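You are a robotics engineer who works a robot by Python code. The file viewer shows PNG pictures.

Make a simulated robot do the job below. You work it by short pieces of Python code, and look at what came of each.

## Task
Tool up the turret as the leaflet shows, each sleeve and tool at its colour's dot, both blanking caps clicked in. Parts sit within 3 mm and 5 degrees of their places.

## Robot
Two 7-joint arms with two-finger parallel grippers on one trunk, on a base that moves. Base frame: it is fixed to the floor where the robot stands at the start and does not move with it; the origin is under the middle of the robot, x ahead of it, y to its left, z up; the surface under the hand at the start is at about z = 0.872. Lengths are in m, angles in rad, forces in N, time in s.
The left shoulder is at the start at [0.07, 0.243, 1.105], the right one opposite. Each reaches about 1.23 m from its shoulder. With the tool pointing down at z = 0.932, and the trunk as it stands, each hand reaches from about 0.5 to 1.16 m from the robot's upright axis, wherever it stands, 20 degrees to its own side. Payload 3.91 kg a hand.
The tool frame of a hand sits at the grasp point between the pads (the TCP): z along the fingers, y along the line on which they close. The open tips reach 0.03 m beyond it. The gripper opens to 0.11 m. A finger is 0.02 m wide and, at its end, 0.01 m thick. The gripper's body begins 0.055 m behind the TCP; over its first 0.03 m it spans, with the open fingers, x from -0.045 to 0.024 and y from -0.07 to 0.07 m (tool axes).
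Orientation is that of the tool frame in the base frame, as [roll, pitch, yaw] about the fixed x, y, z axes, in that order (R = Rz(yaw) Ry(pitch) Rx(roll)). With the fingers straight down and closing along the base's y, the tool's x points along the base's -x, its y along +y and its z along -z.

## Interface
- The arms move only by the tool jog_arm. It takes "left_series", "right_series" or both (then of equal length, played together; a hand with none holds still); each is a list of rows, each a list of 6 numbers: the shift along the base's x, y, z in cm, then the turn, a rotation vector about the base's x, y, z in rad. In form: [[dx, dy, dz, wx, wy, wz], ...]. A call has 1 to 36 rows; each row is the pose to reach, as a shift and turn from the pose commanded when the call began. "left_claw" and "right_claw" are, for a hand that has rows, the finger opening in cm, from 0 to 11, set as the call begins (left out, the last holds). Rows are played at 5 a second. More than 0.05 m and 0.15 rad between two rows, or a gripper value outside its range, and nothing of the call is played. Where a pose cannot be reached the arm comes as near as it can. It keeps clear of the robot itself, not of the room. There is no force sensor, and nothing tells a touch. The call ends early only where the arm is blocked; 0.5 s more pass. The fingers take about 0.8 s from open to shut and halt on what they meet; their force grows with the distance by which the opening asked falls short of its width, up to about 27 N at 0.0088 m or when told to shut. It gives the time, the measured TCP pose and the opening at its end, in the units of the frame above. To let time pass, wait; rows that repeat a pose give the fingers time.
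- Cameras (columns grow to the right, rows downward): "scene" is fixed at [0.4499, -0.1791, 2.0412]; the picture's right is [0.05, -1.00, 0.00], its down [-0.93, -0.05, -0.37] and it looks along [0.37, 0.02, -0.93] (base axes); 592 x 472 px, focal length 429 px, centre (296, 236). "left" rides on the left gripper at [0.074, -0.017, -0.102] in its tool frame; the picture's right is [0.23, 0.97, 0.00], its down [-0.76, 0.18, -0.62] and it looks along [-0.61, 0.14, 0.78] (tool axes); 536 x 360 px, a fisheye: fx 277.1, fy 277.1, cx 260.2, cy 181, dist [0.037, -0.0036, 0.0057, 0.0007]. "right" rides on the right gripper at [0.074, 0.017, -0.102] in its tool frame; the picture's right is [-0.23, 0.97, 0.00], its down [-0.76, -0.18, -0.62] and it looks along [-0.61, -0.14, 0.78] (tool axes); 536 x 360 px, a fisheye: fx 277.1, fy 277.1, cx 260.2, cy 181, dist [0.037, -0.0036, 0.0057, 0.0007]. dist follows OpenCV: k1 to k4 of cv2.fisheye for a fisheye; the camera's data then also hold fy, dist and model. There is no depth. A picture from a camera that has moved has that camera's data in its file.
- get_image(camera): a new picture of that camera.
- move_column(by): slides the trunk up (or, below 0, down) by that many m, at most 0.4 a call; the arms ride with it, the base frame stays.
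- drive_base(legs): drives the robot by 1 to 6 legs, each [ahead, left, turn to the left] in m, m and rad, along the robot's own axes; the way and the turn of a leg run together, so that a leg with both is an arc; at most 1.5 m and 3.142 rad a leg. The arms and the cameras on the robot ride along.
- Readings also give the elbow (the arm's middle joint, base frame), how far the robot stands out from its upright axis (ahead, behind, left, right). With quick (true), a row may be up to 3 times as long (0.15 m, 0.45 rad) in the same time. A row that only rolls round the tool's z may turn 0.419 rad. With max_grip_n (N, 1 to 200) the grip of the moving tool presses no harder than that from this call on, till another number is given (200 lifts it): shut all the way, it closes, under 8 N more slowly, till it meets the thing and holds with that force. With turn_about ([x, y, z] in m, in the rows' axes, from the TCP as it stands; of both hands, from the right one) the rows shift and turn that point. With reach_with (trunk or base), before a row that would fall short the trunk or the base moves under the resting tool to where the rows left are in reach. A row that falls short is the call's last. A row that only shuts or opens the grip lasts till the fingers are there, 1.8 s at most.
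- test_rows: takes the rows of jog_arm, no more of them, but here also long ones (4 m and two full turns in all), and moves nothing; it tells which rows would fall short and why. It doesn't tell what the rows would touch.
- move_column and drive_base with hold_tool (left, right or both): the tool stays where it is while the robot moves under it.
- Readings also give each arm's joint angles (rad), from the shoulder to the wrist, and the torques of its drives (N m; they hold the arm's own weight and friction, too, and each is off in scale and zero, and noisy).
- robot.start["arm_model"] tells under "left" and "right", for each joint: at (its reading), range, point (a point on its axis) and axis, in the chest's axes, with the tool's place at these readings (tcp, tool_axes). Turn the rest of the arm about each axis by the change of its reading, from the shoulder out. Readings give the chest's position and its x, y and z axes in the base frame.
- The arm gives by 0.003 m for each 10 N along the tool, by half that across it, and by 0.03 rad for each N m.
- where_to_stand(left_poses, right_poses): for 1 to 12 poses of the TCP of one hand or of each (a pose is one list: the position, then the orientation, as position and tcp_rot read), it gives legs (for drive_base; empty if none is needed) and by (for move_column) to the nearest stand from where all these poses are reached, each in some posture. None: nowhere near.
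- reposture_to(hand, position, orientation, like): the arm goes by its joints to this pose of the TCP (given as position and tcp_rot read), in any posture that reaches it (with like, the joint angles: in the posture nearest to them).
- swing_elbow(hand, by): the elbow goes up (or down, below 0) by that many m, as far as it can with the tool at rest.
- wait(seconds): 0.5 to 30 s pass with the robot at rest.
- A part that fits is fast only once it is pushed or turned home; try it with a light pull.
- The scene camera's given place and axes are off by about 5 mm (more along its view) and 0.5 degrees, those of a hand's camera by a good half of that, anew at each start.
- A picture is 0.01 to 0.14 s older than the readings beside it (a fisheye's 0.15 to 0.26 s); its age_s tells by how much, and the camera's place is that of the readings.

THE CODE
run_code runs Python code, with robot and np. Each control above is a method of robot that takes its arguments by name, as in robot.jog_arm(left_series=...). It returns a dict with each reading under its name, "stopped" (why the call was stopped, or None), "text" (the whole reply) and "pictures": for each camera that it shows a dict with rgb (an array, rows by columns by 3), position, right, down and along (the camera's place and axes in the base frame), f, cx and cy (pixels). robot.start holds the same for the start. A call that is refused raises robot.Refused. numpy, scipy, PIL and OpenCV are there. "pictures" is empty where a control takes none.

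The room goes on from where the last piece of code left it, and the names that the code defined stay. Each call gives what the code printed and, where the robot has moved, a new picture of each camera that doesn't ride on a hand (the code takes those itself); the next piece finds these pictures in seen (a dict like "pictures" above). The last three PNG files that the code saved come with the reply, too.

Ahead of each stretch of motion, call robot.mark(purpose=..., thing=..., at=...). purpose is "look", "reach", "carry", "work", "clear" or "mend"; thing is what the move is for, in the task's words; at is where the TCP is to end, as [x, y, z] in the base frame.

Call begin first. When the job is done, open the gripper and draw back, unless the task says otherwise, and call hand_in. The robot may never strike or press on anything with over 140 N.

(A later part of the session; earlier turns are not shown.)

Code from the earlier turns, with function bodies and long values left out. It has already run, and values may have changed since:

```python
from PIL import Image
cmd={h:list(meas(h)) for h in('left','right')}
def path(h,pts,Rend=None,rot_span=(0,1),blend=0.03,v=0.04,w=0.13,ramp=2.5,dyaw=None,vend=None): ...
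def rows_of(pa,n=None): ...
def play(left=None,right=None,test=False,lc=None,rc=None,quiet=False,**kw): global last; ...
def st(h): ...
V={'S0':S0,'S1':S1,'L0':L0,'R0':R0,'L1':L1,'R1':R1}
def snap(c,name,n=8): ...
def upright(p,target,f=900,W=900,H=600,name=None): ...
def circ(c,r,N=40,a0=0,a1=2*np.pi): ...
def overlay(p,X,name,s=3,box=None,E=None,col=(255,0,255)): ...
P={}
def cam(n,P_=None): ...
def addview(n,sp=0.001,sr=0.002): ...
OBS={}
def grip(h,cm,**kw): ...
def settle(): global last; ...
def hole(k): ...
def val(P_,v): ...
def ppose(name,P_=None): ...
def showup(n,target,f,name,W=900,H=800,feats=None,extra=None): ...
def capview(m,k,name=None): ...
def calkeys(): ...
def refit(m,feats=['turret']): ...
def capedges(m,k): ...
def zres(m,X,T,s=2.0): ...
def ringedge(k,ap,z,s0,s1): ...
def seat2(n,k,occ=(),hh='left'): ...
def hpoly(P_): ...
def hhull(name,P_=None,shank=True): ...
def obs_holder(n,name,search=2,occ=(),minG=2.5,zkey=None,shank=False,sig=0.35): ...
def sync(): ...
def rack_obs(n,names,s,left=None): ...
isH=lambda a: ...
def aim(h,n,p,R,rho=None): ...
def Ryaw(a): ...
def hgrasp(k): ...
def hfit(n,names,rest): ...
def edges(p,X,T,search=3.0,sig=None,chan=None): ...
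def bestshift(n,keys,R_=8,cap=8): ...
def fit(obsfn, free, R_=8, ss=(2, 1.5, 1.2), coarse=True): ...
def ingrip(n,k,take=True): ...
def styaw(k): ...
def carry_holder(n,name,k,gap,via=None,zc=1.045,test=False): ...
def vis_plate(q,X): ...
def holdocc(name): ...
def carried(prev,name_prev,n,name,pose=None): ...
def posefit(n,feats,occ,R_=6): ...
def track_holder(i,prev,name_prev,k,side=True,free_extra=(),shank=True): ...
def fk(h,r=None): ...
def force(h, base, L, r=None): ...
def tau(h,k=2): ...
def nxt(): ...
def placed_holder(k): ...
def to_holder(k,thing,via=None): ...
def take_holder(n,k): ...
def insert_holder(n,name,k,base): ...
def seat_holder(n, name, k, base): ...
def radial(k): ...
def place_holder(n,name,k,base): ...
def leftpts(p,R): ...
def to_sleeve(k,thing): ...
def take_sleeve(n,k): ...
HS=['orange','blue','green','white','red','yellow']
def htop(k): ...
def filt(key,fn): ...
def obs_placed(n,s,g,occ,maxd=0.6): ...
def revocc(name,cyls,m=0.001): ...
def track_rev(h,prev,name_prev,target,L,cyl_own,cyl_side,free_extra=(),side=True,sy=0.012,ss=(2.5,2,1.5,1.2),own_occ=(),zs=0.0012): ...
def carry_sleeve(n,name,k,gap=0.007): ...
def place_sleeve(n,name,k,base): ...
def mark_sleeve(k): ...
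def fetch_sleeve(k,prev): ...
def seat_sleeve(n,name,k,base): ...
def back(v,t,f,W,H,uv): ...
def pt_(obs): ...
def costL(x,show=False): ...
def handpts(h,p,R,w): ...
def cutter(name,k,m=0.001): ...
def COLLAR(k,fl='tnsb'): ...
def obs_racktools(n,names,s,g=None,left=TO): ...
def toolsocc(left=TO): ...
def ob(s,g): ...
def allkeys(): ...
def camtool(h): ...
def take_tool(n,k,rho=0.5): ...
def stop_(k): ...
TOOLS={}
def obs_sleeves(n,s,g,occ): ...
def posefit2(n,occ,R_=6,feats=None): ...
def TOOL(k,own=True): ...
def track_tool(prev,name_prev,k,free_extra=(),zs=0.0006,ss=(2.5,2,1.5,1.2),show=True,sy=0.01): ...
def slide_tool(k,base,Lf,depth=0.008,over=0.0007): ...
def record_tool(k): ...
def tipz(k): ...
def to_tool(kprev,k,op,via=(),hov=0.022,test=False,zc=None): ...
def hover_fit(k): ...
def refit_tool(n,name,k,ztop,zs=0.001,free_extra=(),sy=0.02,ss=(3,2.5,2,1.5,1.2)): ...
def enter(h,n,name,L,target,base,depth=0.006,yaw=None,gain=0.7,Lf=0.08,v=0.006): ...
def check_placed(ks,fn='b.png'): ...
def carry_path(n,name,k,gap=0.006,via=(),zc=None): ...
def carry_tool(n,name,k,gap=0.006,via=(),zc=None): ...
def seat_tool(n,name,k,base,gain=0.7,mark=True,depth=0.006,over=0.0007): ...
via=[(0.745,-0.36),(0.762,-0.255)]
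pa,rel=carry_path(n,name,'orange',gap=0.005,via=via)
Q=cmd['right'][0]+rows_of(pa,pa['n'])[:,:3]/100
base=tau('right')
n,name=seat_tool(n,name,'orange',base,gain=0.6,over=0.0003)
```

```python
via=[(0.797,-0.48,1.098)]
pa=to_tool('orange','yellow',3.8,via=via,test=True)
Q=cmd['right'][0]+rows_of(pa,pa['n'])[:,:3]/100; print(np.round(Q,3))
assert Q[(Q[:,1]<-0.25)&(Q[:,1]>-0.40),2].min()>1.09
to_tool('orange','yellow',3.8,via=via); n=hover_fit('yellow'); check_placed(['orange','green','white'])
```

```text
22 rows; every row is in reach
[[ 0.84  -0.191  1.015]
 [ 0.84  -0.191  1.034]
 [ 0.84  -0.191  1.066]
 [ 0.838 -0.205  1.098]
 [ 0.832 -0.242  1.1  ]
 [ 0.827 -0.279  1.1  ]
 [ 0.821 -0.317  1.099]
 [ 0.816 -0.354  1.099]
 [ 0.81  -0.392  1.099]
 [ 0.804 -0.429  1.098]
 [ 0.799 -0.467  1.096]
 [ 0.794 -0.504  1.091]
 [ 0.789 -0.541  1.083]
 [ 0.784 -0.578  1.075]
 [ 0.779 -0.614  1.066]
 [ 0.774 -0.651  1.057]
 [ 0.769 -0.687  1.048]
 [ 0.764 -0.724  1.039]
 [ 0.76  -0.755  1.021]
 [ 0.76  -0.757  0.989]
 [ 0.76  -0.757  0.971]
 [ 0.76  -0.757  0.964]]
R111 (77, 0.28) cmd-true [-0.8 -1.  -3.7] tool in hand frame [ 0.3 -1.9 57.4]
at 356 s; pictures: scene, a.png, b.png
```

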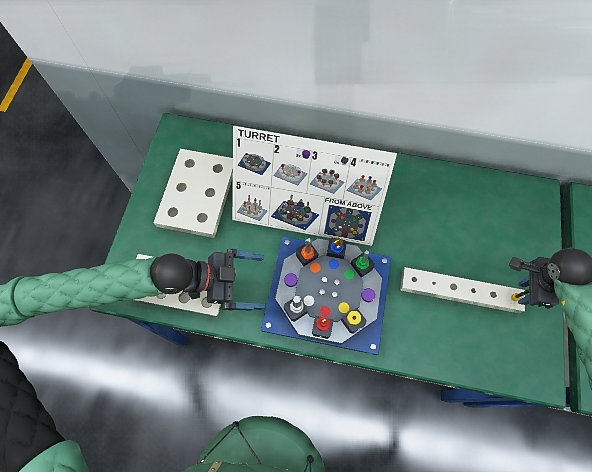

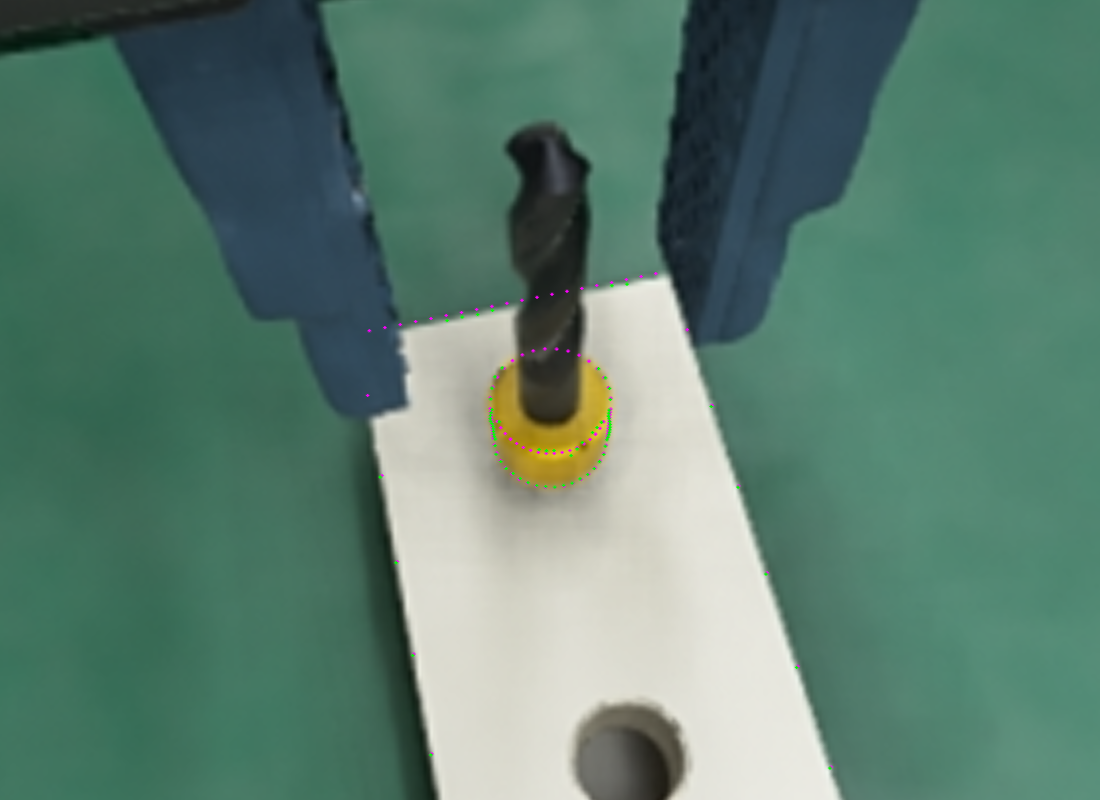

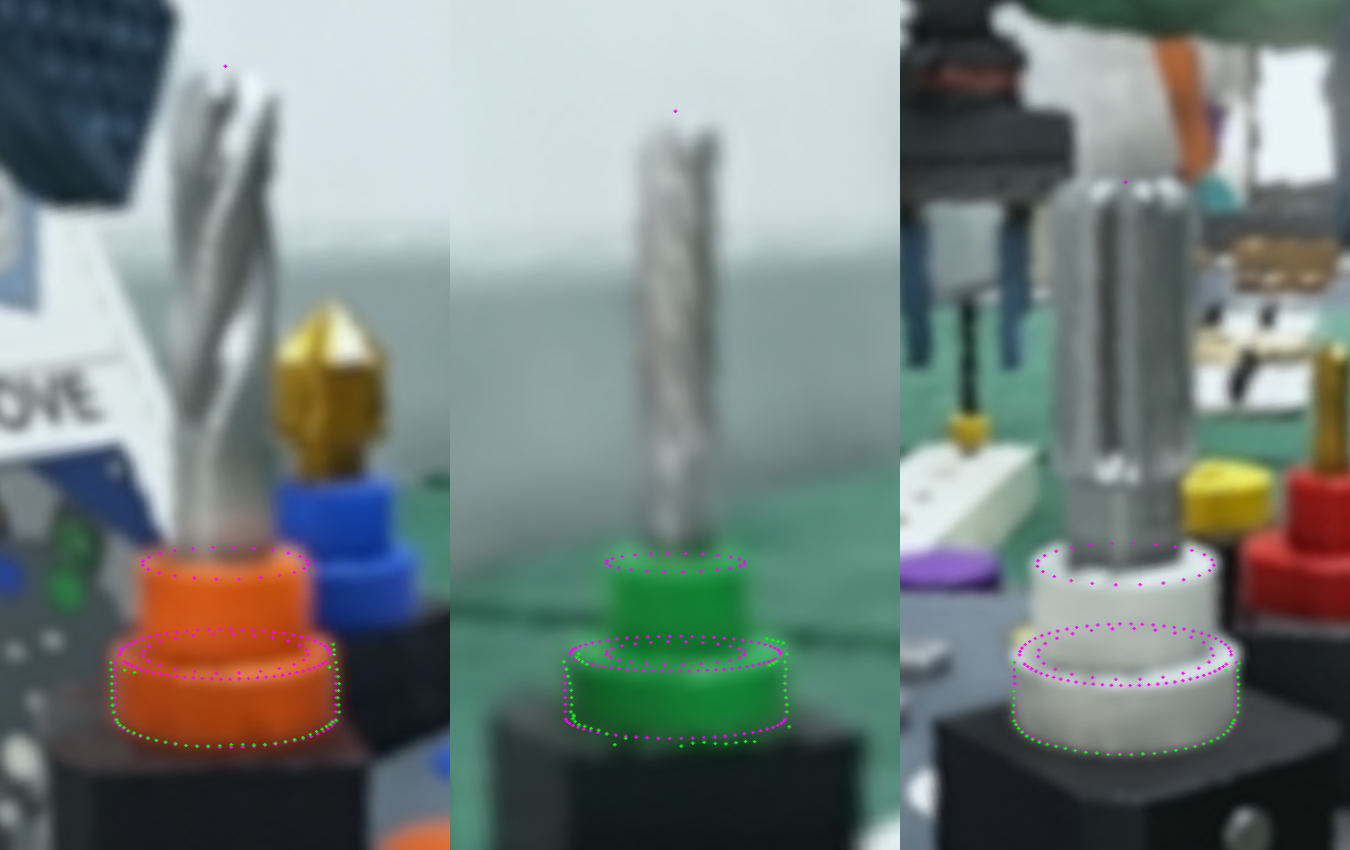

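```python
n,name=take_tool(n,'yellow',rho=0.4)
pa,rel=carry_path(n,name,'yellow',gap=0.005); play(right=pa,test=True)
for k_ in TOOLS: print(k_,np.round(np.min(np.linalg.norm((cmd['right'][0]+pa['Q'])[:,:2]-stop_(k_)[:2],axis=1)),3))
Image.fromarray(showup(n,ppose(name)[0],1500,None,900,800,feats=[name,'rackT'])).save('a.png')
```

```text
width 0.0096 force [ 0.5 -0.1  0.7]
R113 (36, 0.4) (40, 0.09) cmd-true [ 0.3 -1.9 -3.3] in tool [-0.25 -0.19 33.91]
18 rows; every row is in reach
blue 0.193
red 0.081
white 0.149
green 0.138
orange 0.209
at 358 s; pictures: scene, a.png
```

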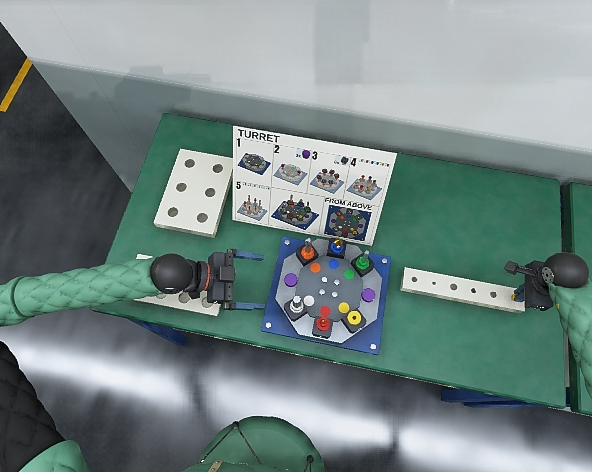

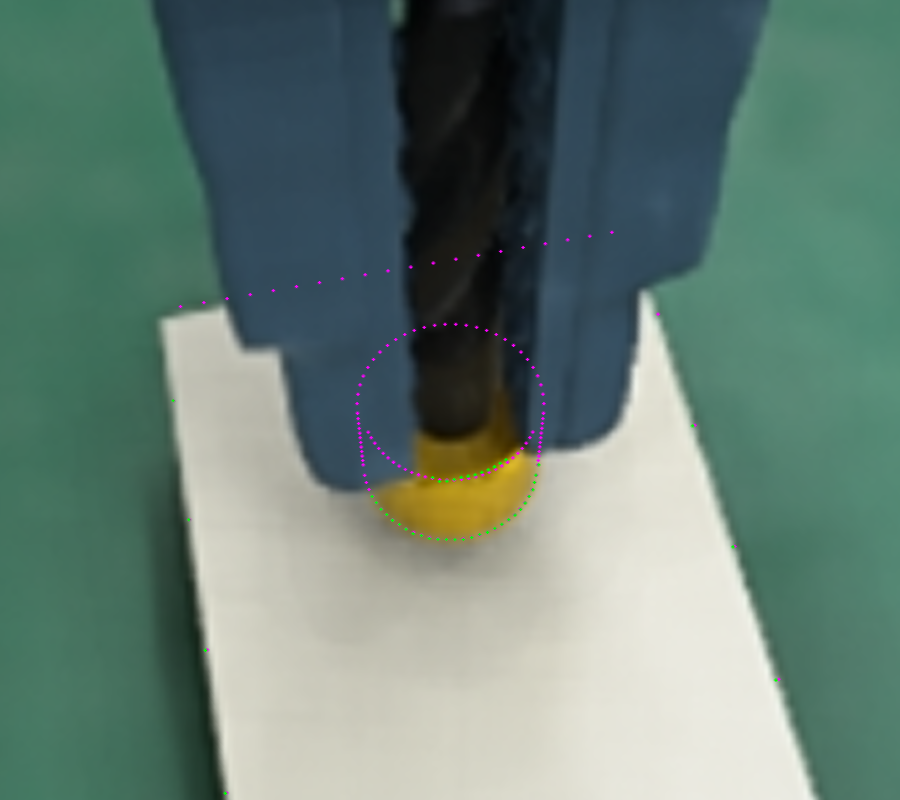

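```python
carry_tool(n,name,'yellow',gap=0.005); base=tau('right'); st('right')
n,name=track_tool(n,name,'yellow',free_extra=('rsyellow',),zs=0.001,ss=(3,2.5,2,1.5,1.2)); print(P['rsyellow'])
```

```text
right t 362.5 pos [ 0.6699 -0.3151  1.043 ] err mm [-0.9  0.1  1.1] rot mrad [-3.6  3.2  1.6] w 0.0096 
   q [2.122, 1.133, -1.885, 2.37, -1.283, 1.543, -0.22] tau [44.57, -10.04, 19.58, -6.53, -0.09, 0.12, 0.33] chest z 1.1139
R114 (539, 0.25) (604, 0.31) (113, 0.18) cmd-true [-0.2 -1.  -4.2] in tool [ 0.17 -0.2  33.37] sleeve off [-0.01  0.14]
   collar top [ 1.32 -0.15 50.7 ] foot [ 1.13 -0.06  6.5 ] tilt [2.1 4.5]
0.0048165535319535675
at 363 s; pictures: scene, a.png
```

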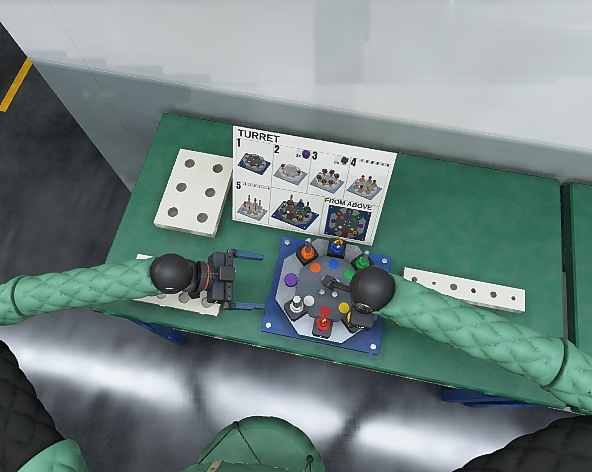

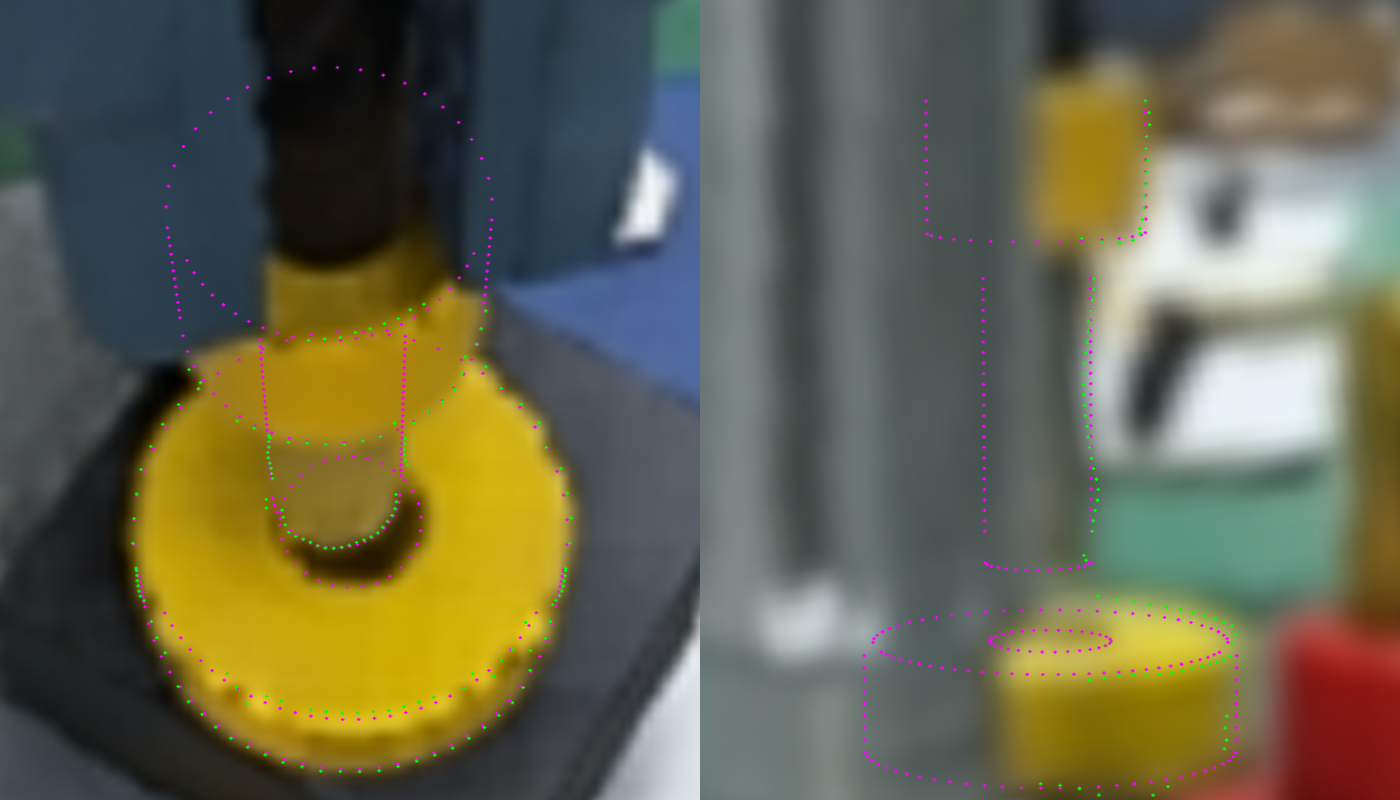

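```python
RHO=0.55
n,name=seat_tool(n,name,'yellow',base,gain=0.6,over=0.0005)
```

```text
correction [-0.73  0.01]
enter: force [ 0.6 -0.2 -0.5] z lag 0.8
slid: force [ 0.3 -1.1 10.5] lag [-0.4  0.1 -0.7]
at rest: force [-0.4 -0.7  9.1]
R115 (540, 0.28) (592, 0.31) (51, 0.24) cmd-true [ 0.8 -1.5 -5.2] in tool [ 0.2   0.11 33.87] sleeve off [-0.08  0.28]
   collar top [ 0.02  0.17 14.47] foot [  0.05   0.43 -29.73] tilt [ 6.  -0.6]
at 366 s; pictures: scene, a.png
```

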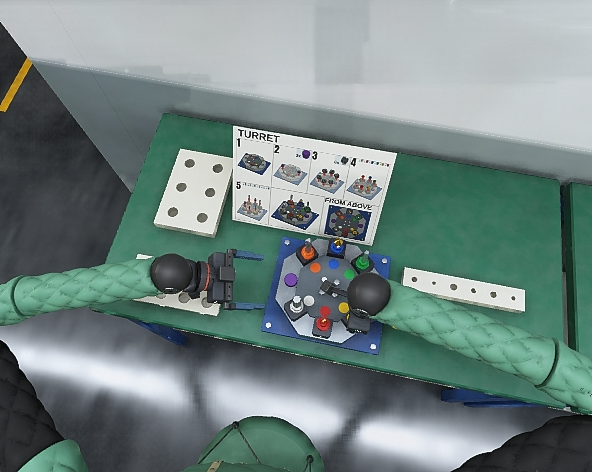

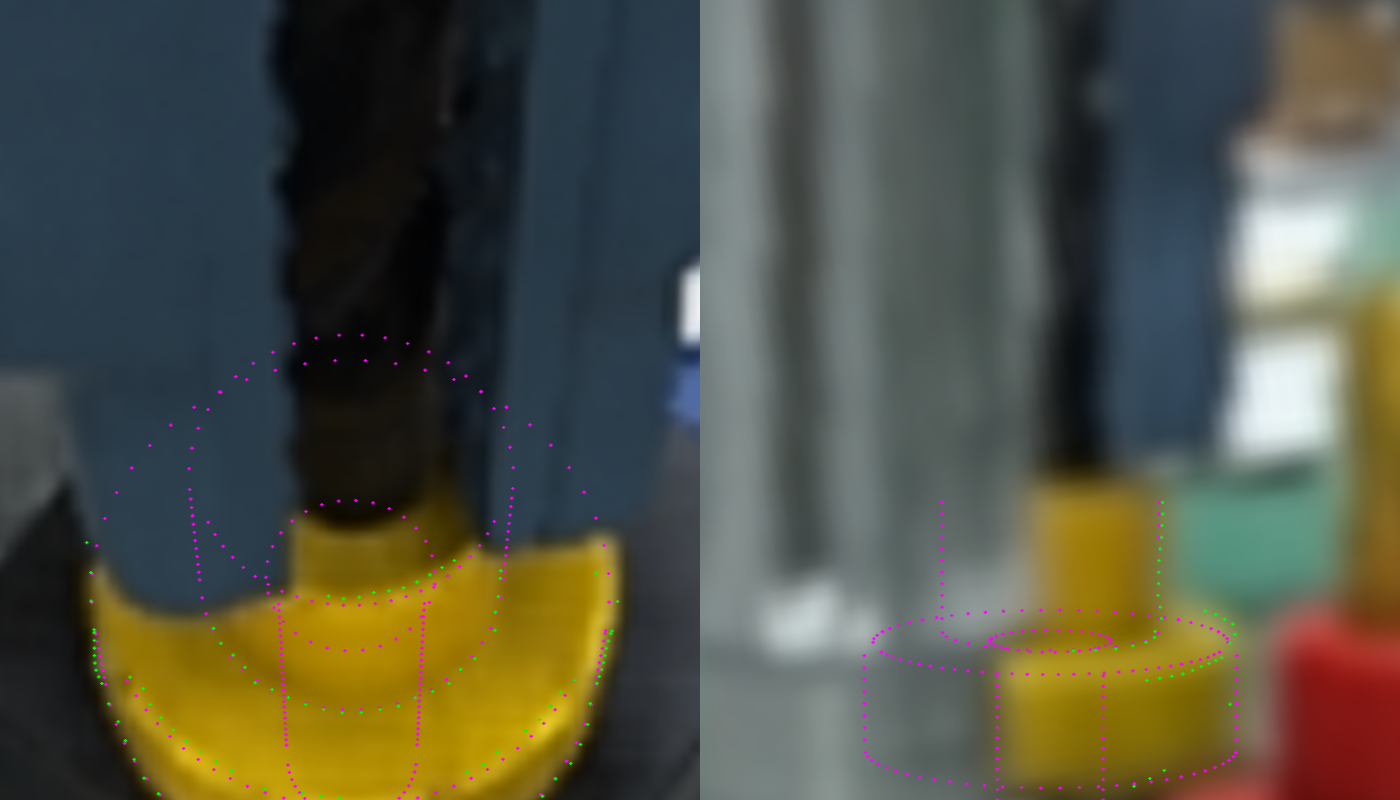

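```python
m='L'+n[1:]
Image.fromarray(np.hstack([np.array(Image.fromarray(V[n]['rgb']).resize((1072,720),Image.LANCZOS)) if 'rgb' in V[n] else np.zeros((720,10,3),np.uint8)])).save('c.png') if False else None
print(list(V[n].keys()))
```

```text
['position', 'right', 'down', 'along', 'f', 'cx', 'cy', 'fy', 'dist', 'model', 'age_s', 'rgb', 'sd', 'cam', 'tcp', 'R', 'cmd', 'w', 'f32', 'occ', 'grad', 'keys']
at 366 s; pictures: none, as the robot has not moved
```

```python
ims=[]
for v_,k_ in((m,'capL'),(m,'capR'),(n,'capR')):
    try: print(v_,k_,capedges(v_,k_))
    except Exception as e: print(v_,k_,'ERR',e)
    d=np.linalg.norm(hole(k_)-cam(v_)['position'])
    ex=np.vstack([circ(hole(k_)+[0,0,0.0005],P['capr'],30)[0],circ(hole(k_)+[0,0,0.012],P['capr'],30)[0]])
    im,u=upright(cam(v_),hole(k_)+[0,0,0.006],d*9000,480,480); ims.append(overlay(u,ex,None,1,[0,0,480,480],None))
Image.fromarray(np.hstack(ims)).save('a.png')
Image.fromarray(V[m]['rgb']).resize((1340,900),Image.LANCZOS).save('b.png')
```

```text
numpy/_core/fromnumeric.py:3860: RuntimeWarning: Mean of empty slice.
  return _methods._mean(a, axis=axis, dtype=dtype,
numpy/_core/_methods.py:144: RuntimeWarning: invalid value encountered in scalar divide
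  ret = ret.dtype.type(ret / rcount)
L115 capL [  nan 11.53 13.22]
L115 capR [ 1.52 12.83 13.1 ]
R115 capR [ 0.61 11.61 13.4 ]
at 366 s; pictures: a.png, b.png
```

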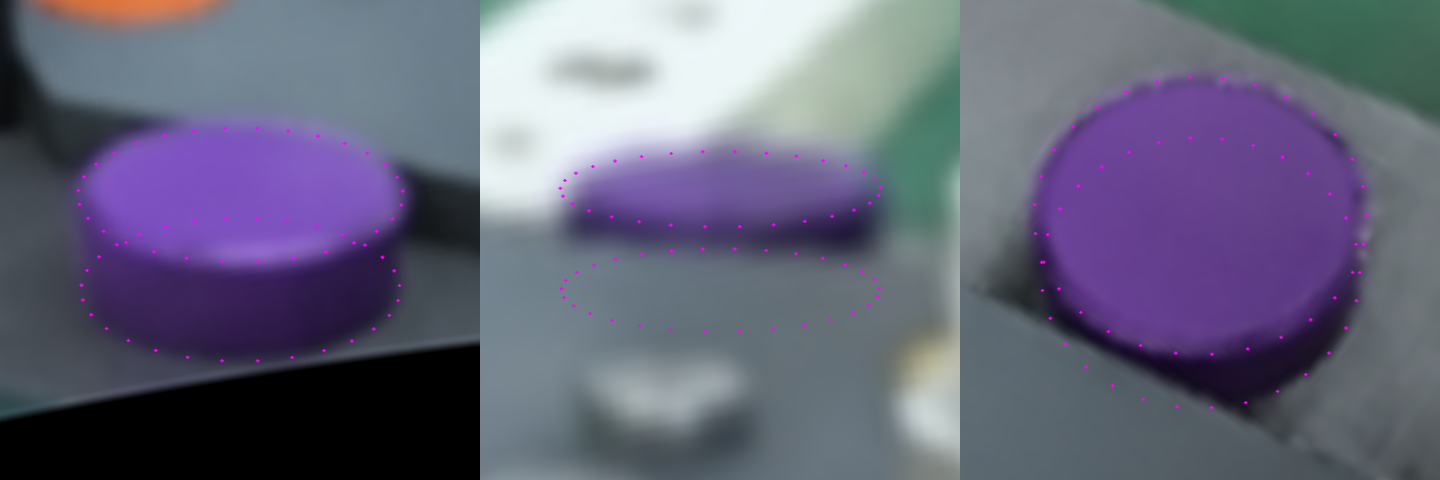

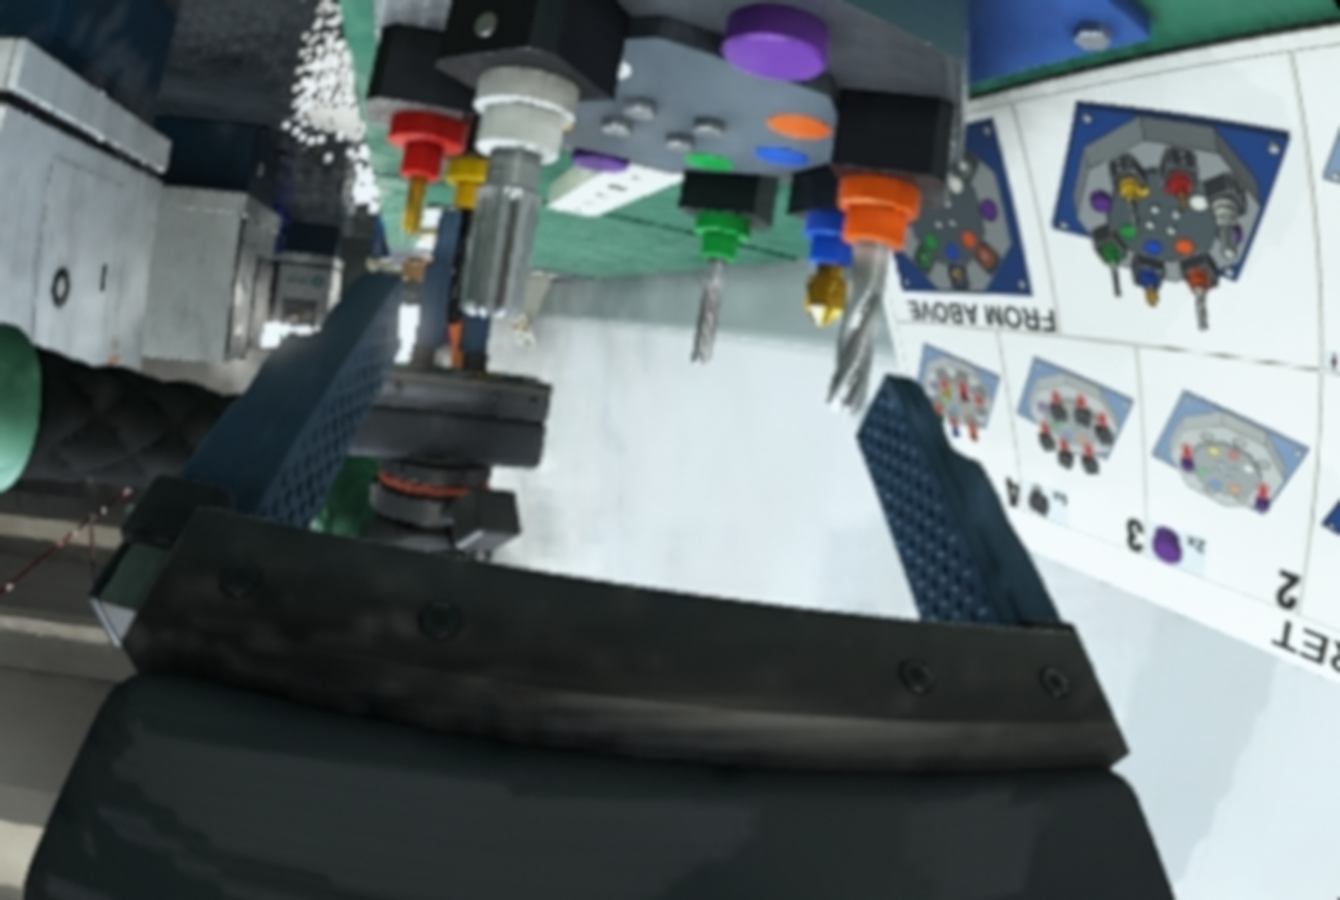

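```python
c0=cmd['right'][0].copy(); l0=cmd['left'][0].copy()
endR=np.array([0.645,-0.45,1.125]); endL=l0+[-0.005,0.07,0.05]
pr=path('right',[[c0[0],c0[1],1.105],endR],None,blend=0.025,ramp=3); pl=path('left',[endL],None,v=0.02)
play(left=pl,right=pr,test=True); print(np.round(c0+rows_of(pr,pr['n'])[:,:3]/100,3))
robot.mark(purpose='clear',thing='yellow tool',at=list(endR))
grip('right',5.0,quiet=True); record_tool('yellow')
play(left=pl,right=pr); settle()
check_placed(['orange','blue','green'],'a.png'); check_placed(['white','yellow','red'],'b.png')
s=robot.get_image(camera='scene')['pictures']['scene']['rgb']
Image.fromarray(s[115:370,200:480]).resize((1120,1020),Image.LANCZOS).save('c.png')
```

```text
9 rows; every row is in reach
[[ 0.67  -0.315  1.012]
 [ 0.67  -0.315  1.031]
 [ 0.67  -0.315  1.063]
 [ 0.669 -0.321  1.1  ]
 [ 0.662 -0.357  1.111]
 [ 0.655 -0.394  1.117]
 [ 0.65  -0.425  1.121]
 [ 0.646 -0.444  1.124]
 [ 0.645 -0.45   1.125]]
left t 368.9 pos [0.7217 0.0107 1.0979] err mm [-2.9 -0.7 -0.2] rot mrad [ 1.1  0.8 -4. ] w 0.1095 
   q [1.44, 1.018, -1.236, 2.314, 1.888, -0.733, -0.288] tau [26.26, 3.75, 14.46, -4.63, 0.41, 1.15, 0.15] chest z 1.1139
right t 368.9 pos [ 0.6456 -0.4473  1.1263] err mm [0.6 2.7 1.3] rot mrad [-1.   4.8  1.5] w 0.0496 
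   q [2.25, 1.391, -1.812, 2.307, -1.196, 1.805, -0.473] tau [33.16, -15.86, 18.02, -7.75, -0.23, 0.22, 0.4] chest z 1.1139
at 369 s; pictures: scene, a.png, b.png, c.png
```

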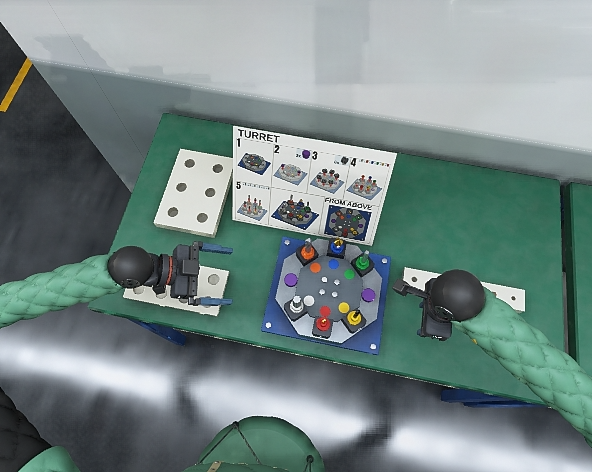

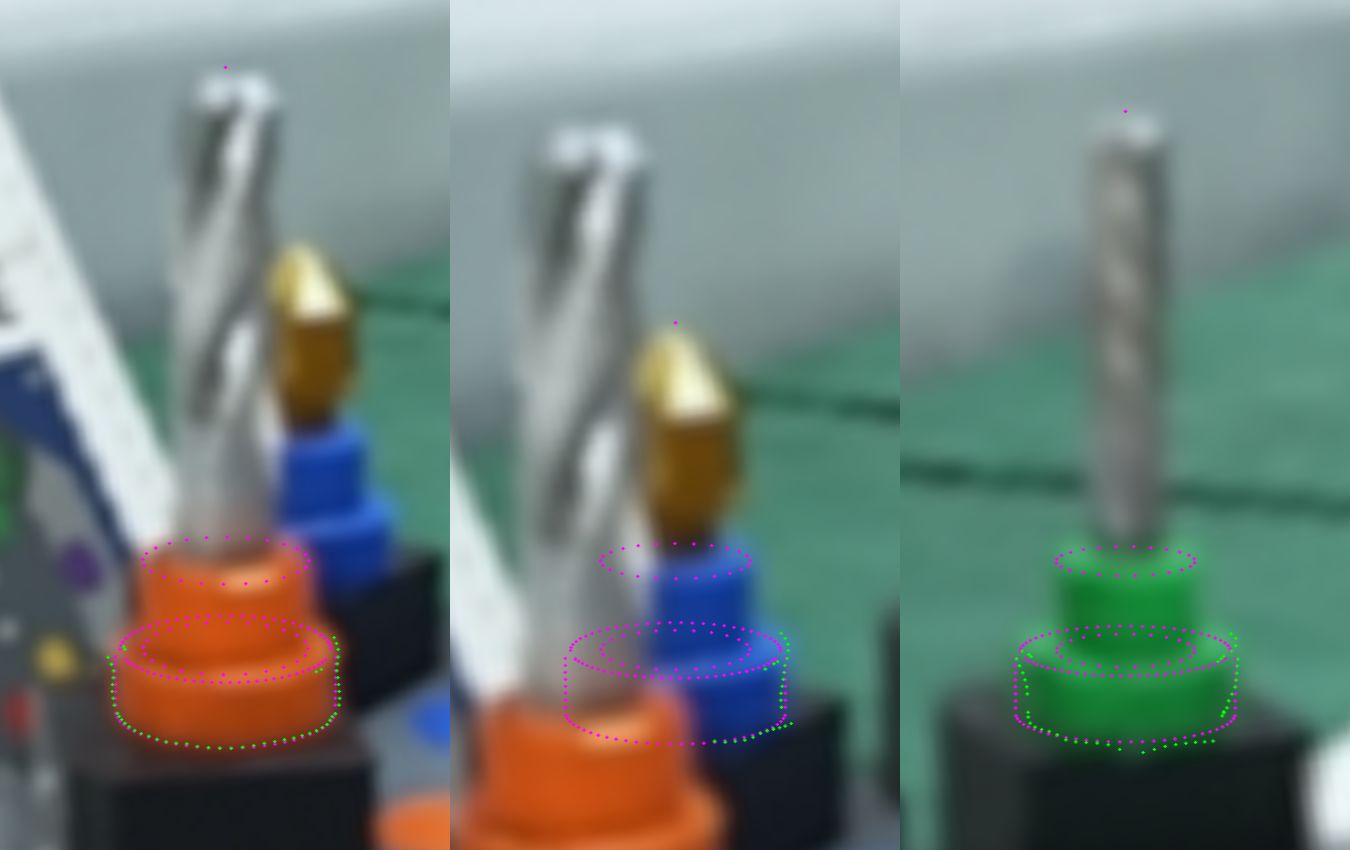

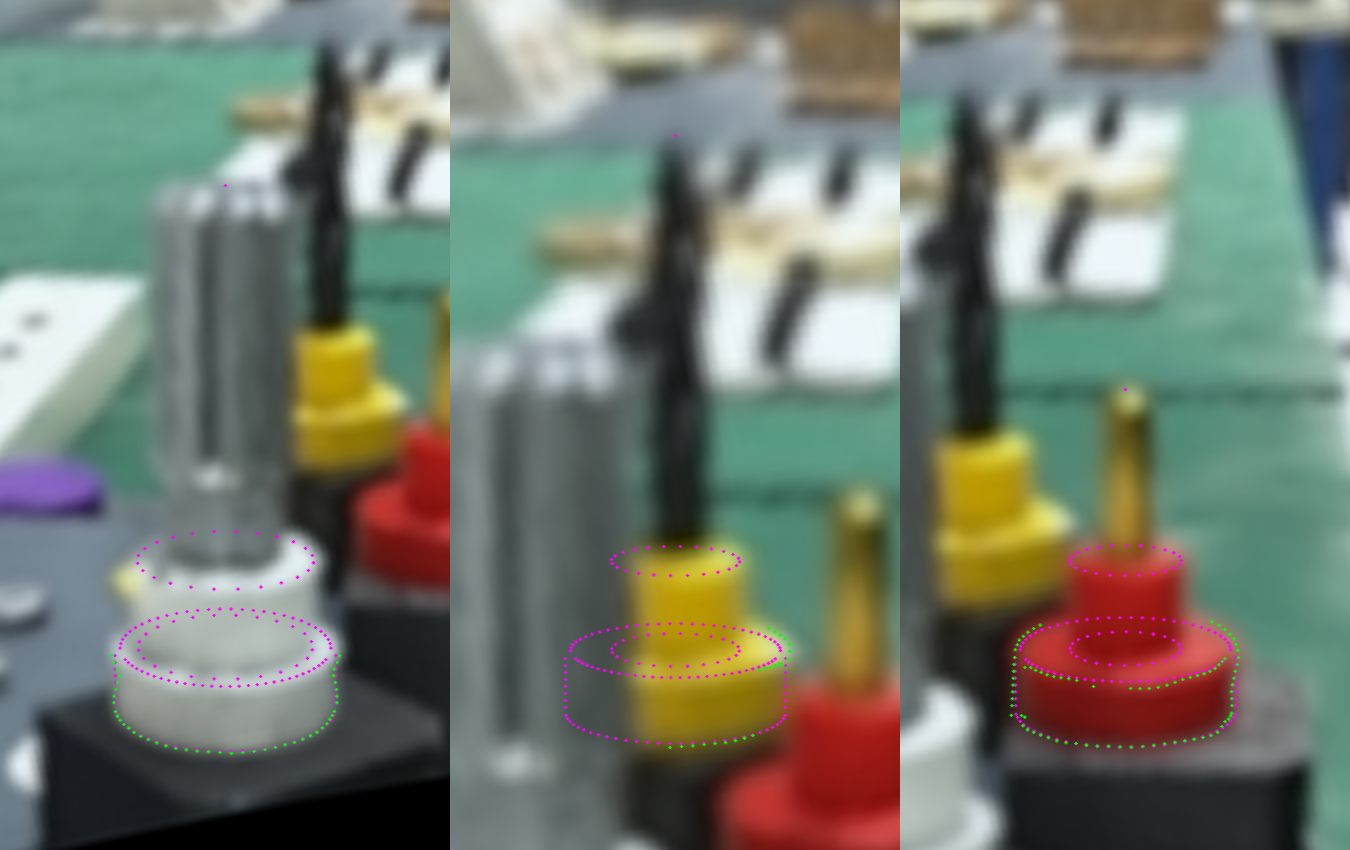

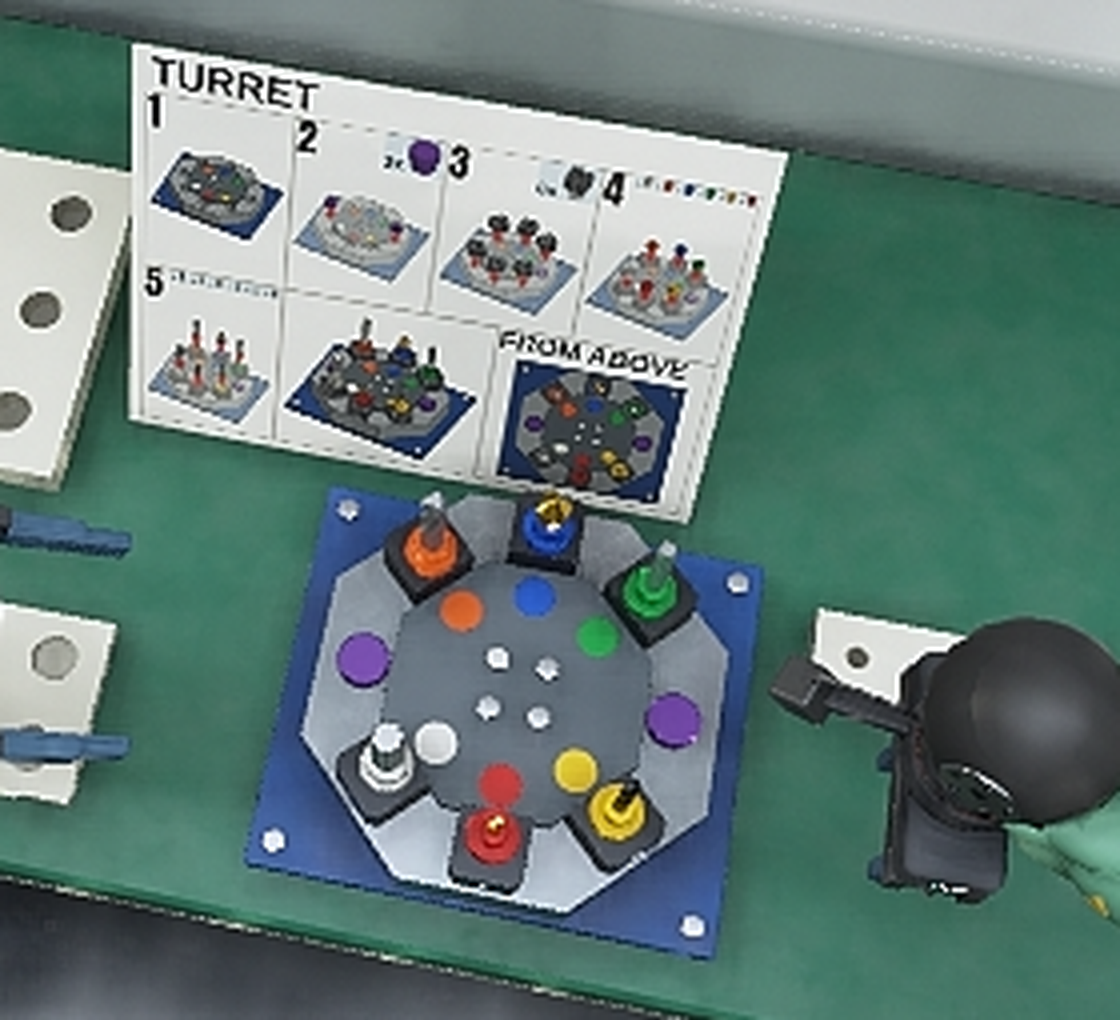

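```python
for k_ in ['blue','orange','white','red','yellow','green']:
    print(k_,'sleeve off mm',np.round((stop_(k_)-htop(k_))*1e3,1),[ (a,round(float(P[a]),4)) for a in P if a[:-1] in('h'+k_,'H'+k_,'p'+k_)])
m='L%d'%nxt(); snap('left',m); addview(m,0.0012,0.0015); print(posefit2(m,[],4))
Image.fromarray(showup(m,np.array([0.754,-0.24,0.96]),1700,None,1400,900)).save('a.png')
```

```text
blue sleeve off mm [ 0.1 -0.3 10.2] []
orange sleeve off mm [ 0.  -0.1 10.2] []
white sleeve off mm [ 0.2 -0.2 10.2] []
red sleeve off mm [ 0.3 -0.2 10.2] []
yellow sleeve off mm [-0.1  0.3 10.2] []
green sleeve off mm [-0.1  0.4 10.2] []
(528, 0.26)
at 369 s; pictures: a.png
```

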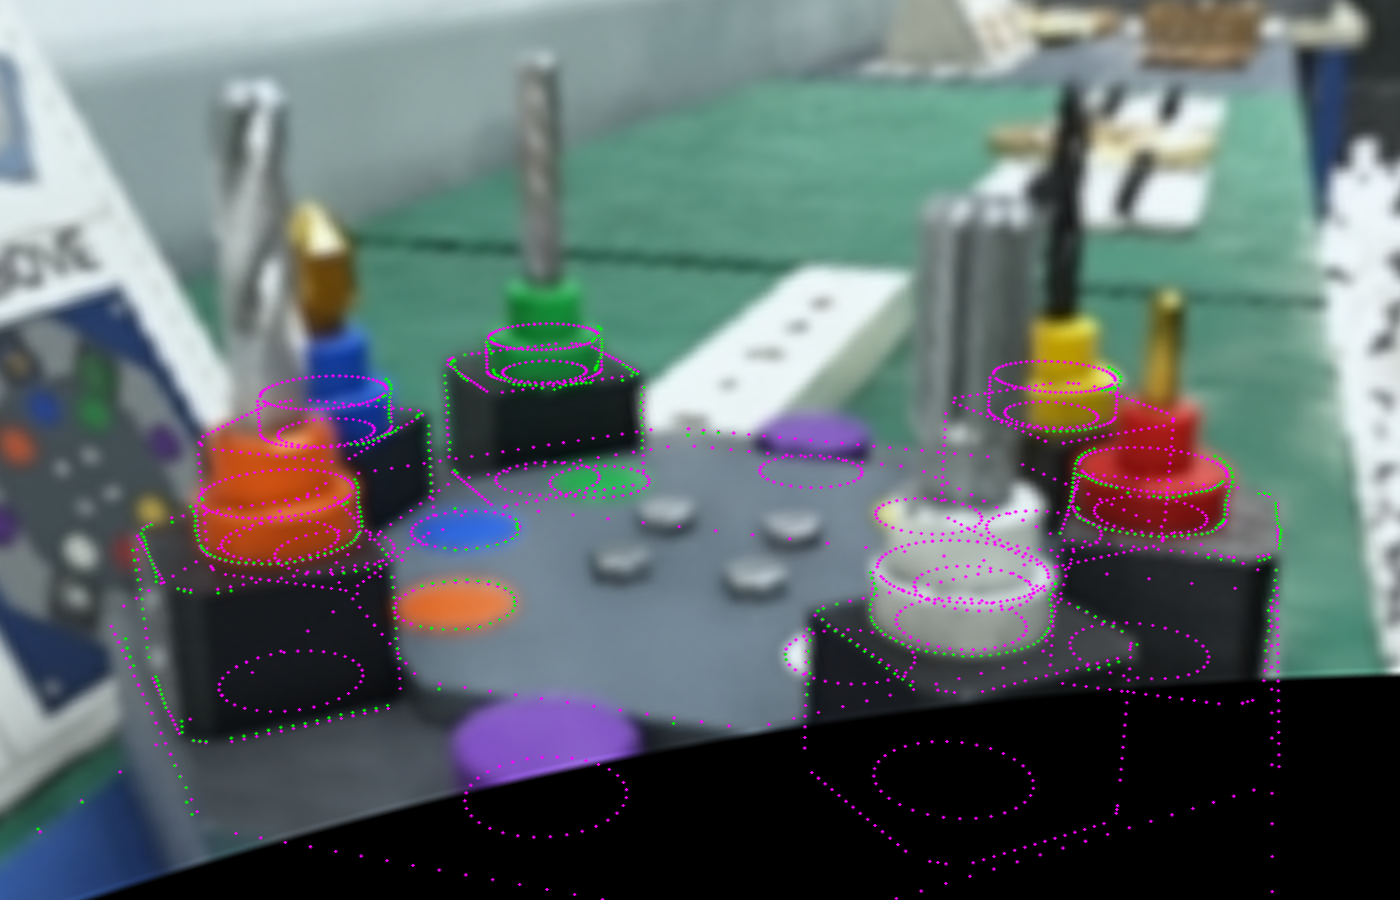

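```python
for k_ in HS:
    c,R=ppose('S'+k_); x=R.apply([1,0,0]); yaw=np.arctan2(x[1],x[0]); rad=hole(k_)[:2]-np.array([0.754,-0.2519]); a=np.arctan2(rad[1],rad[0])
    print(k_,'stored: off mm',np.round((c-htop(k_))*1e3,1),'yaw off deg',round(float(np.degrees((yaw-a+np.pi/4)%(np.pi/2)-np.pi/4)),1))
sv={a:P[a] for a in P}
o=fit(lambda s,g:obs_placed(m,s,g,[]),lambda a:a[:-1] in ['S'+k_ for k_ in HS] and a[-1]=='c',coarse=False,ss=(2,1.5,1.2)); print(o[1:])
for k_ in HS: print(k_,'change in yaw deg',round(float(np.degrees(P['S'+k_+'c']-sv['S'+k_+'c'])),1))
```

```text
orange stored: off mm [0. 0. 0.] yaw off deg -0.0
blue stored: off mm [0. 0. 0.] yaw off deg -0.0
green stored: off mm [0. 0. 0.] yaw off deg -0.0
white stored: off mm [0. 0. 0.] yaw off deg 0.0
red stored: off mm [0. 0. 0.] yaw off deg 0.0
yellow stored: off mm [0. 0. 0.] yaw off deg 0.0
(194, 0.25)
orange change in yaw deg -0.2
blue change in yaw deg 1.1
green change in yaw deg -1.8
white change in yaw deg -0.6
red change in yaw deg -0.1
yellow change in yaw deg 0.0
at 369 s; pictures: none, as the robot has not moved
```

```python
for v_ in ('R114','R115'):
    P['Syellowc']=sv['Syellowc']
    o=fit(lambda s,g:obs_placed(v_,s,g,[]),lambda a:a=='Syellowc',coarse=False,ss=(3,2,1.5,1.2))
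    print(v_,o[1:],'yellow holder points',[len(OBS[kk][1]) for kk in OBS if kk[0]==v_ and kk[1].startswith('Syellow')],'yaw off deg',round(float(np.degrees(P['Syellowc']-sv['Syellowc'])),1))
```

```text
R114 (194, 0.34) yellow holder points [63] yaw off deg -0.7
R115 (200, 0.36) yellow holder points [66] yaw off deg -0.9
at 369 s; pictures: none, as the robot has not moved
```

Request:
hand_in()

```text
Handed in.
```

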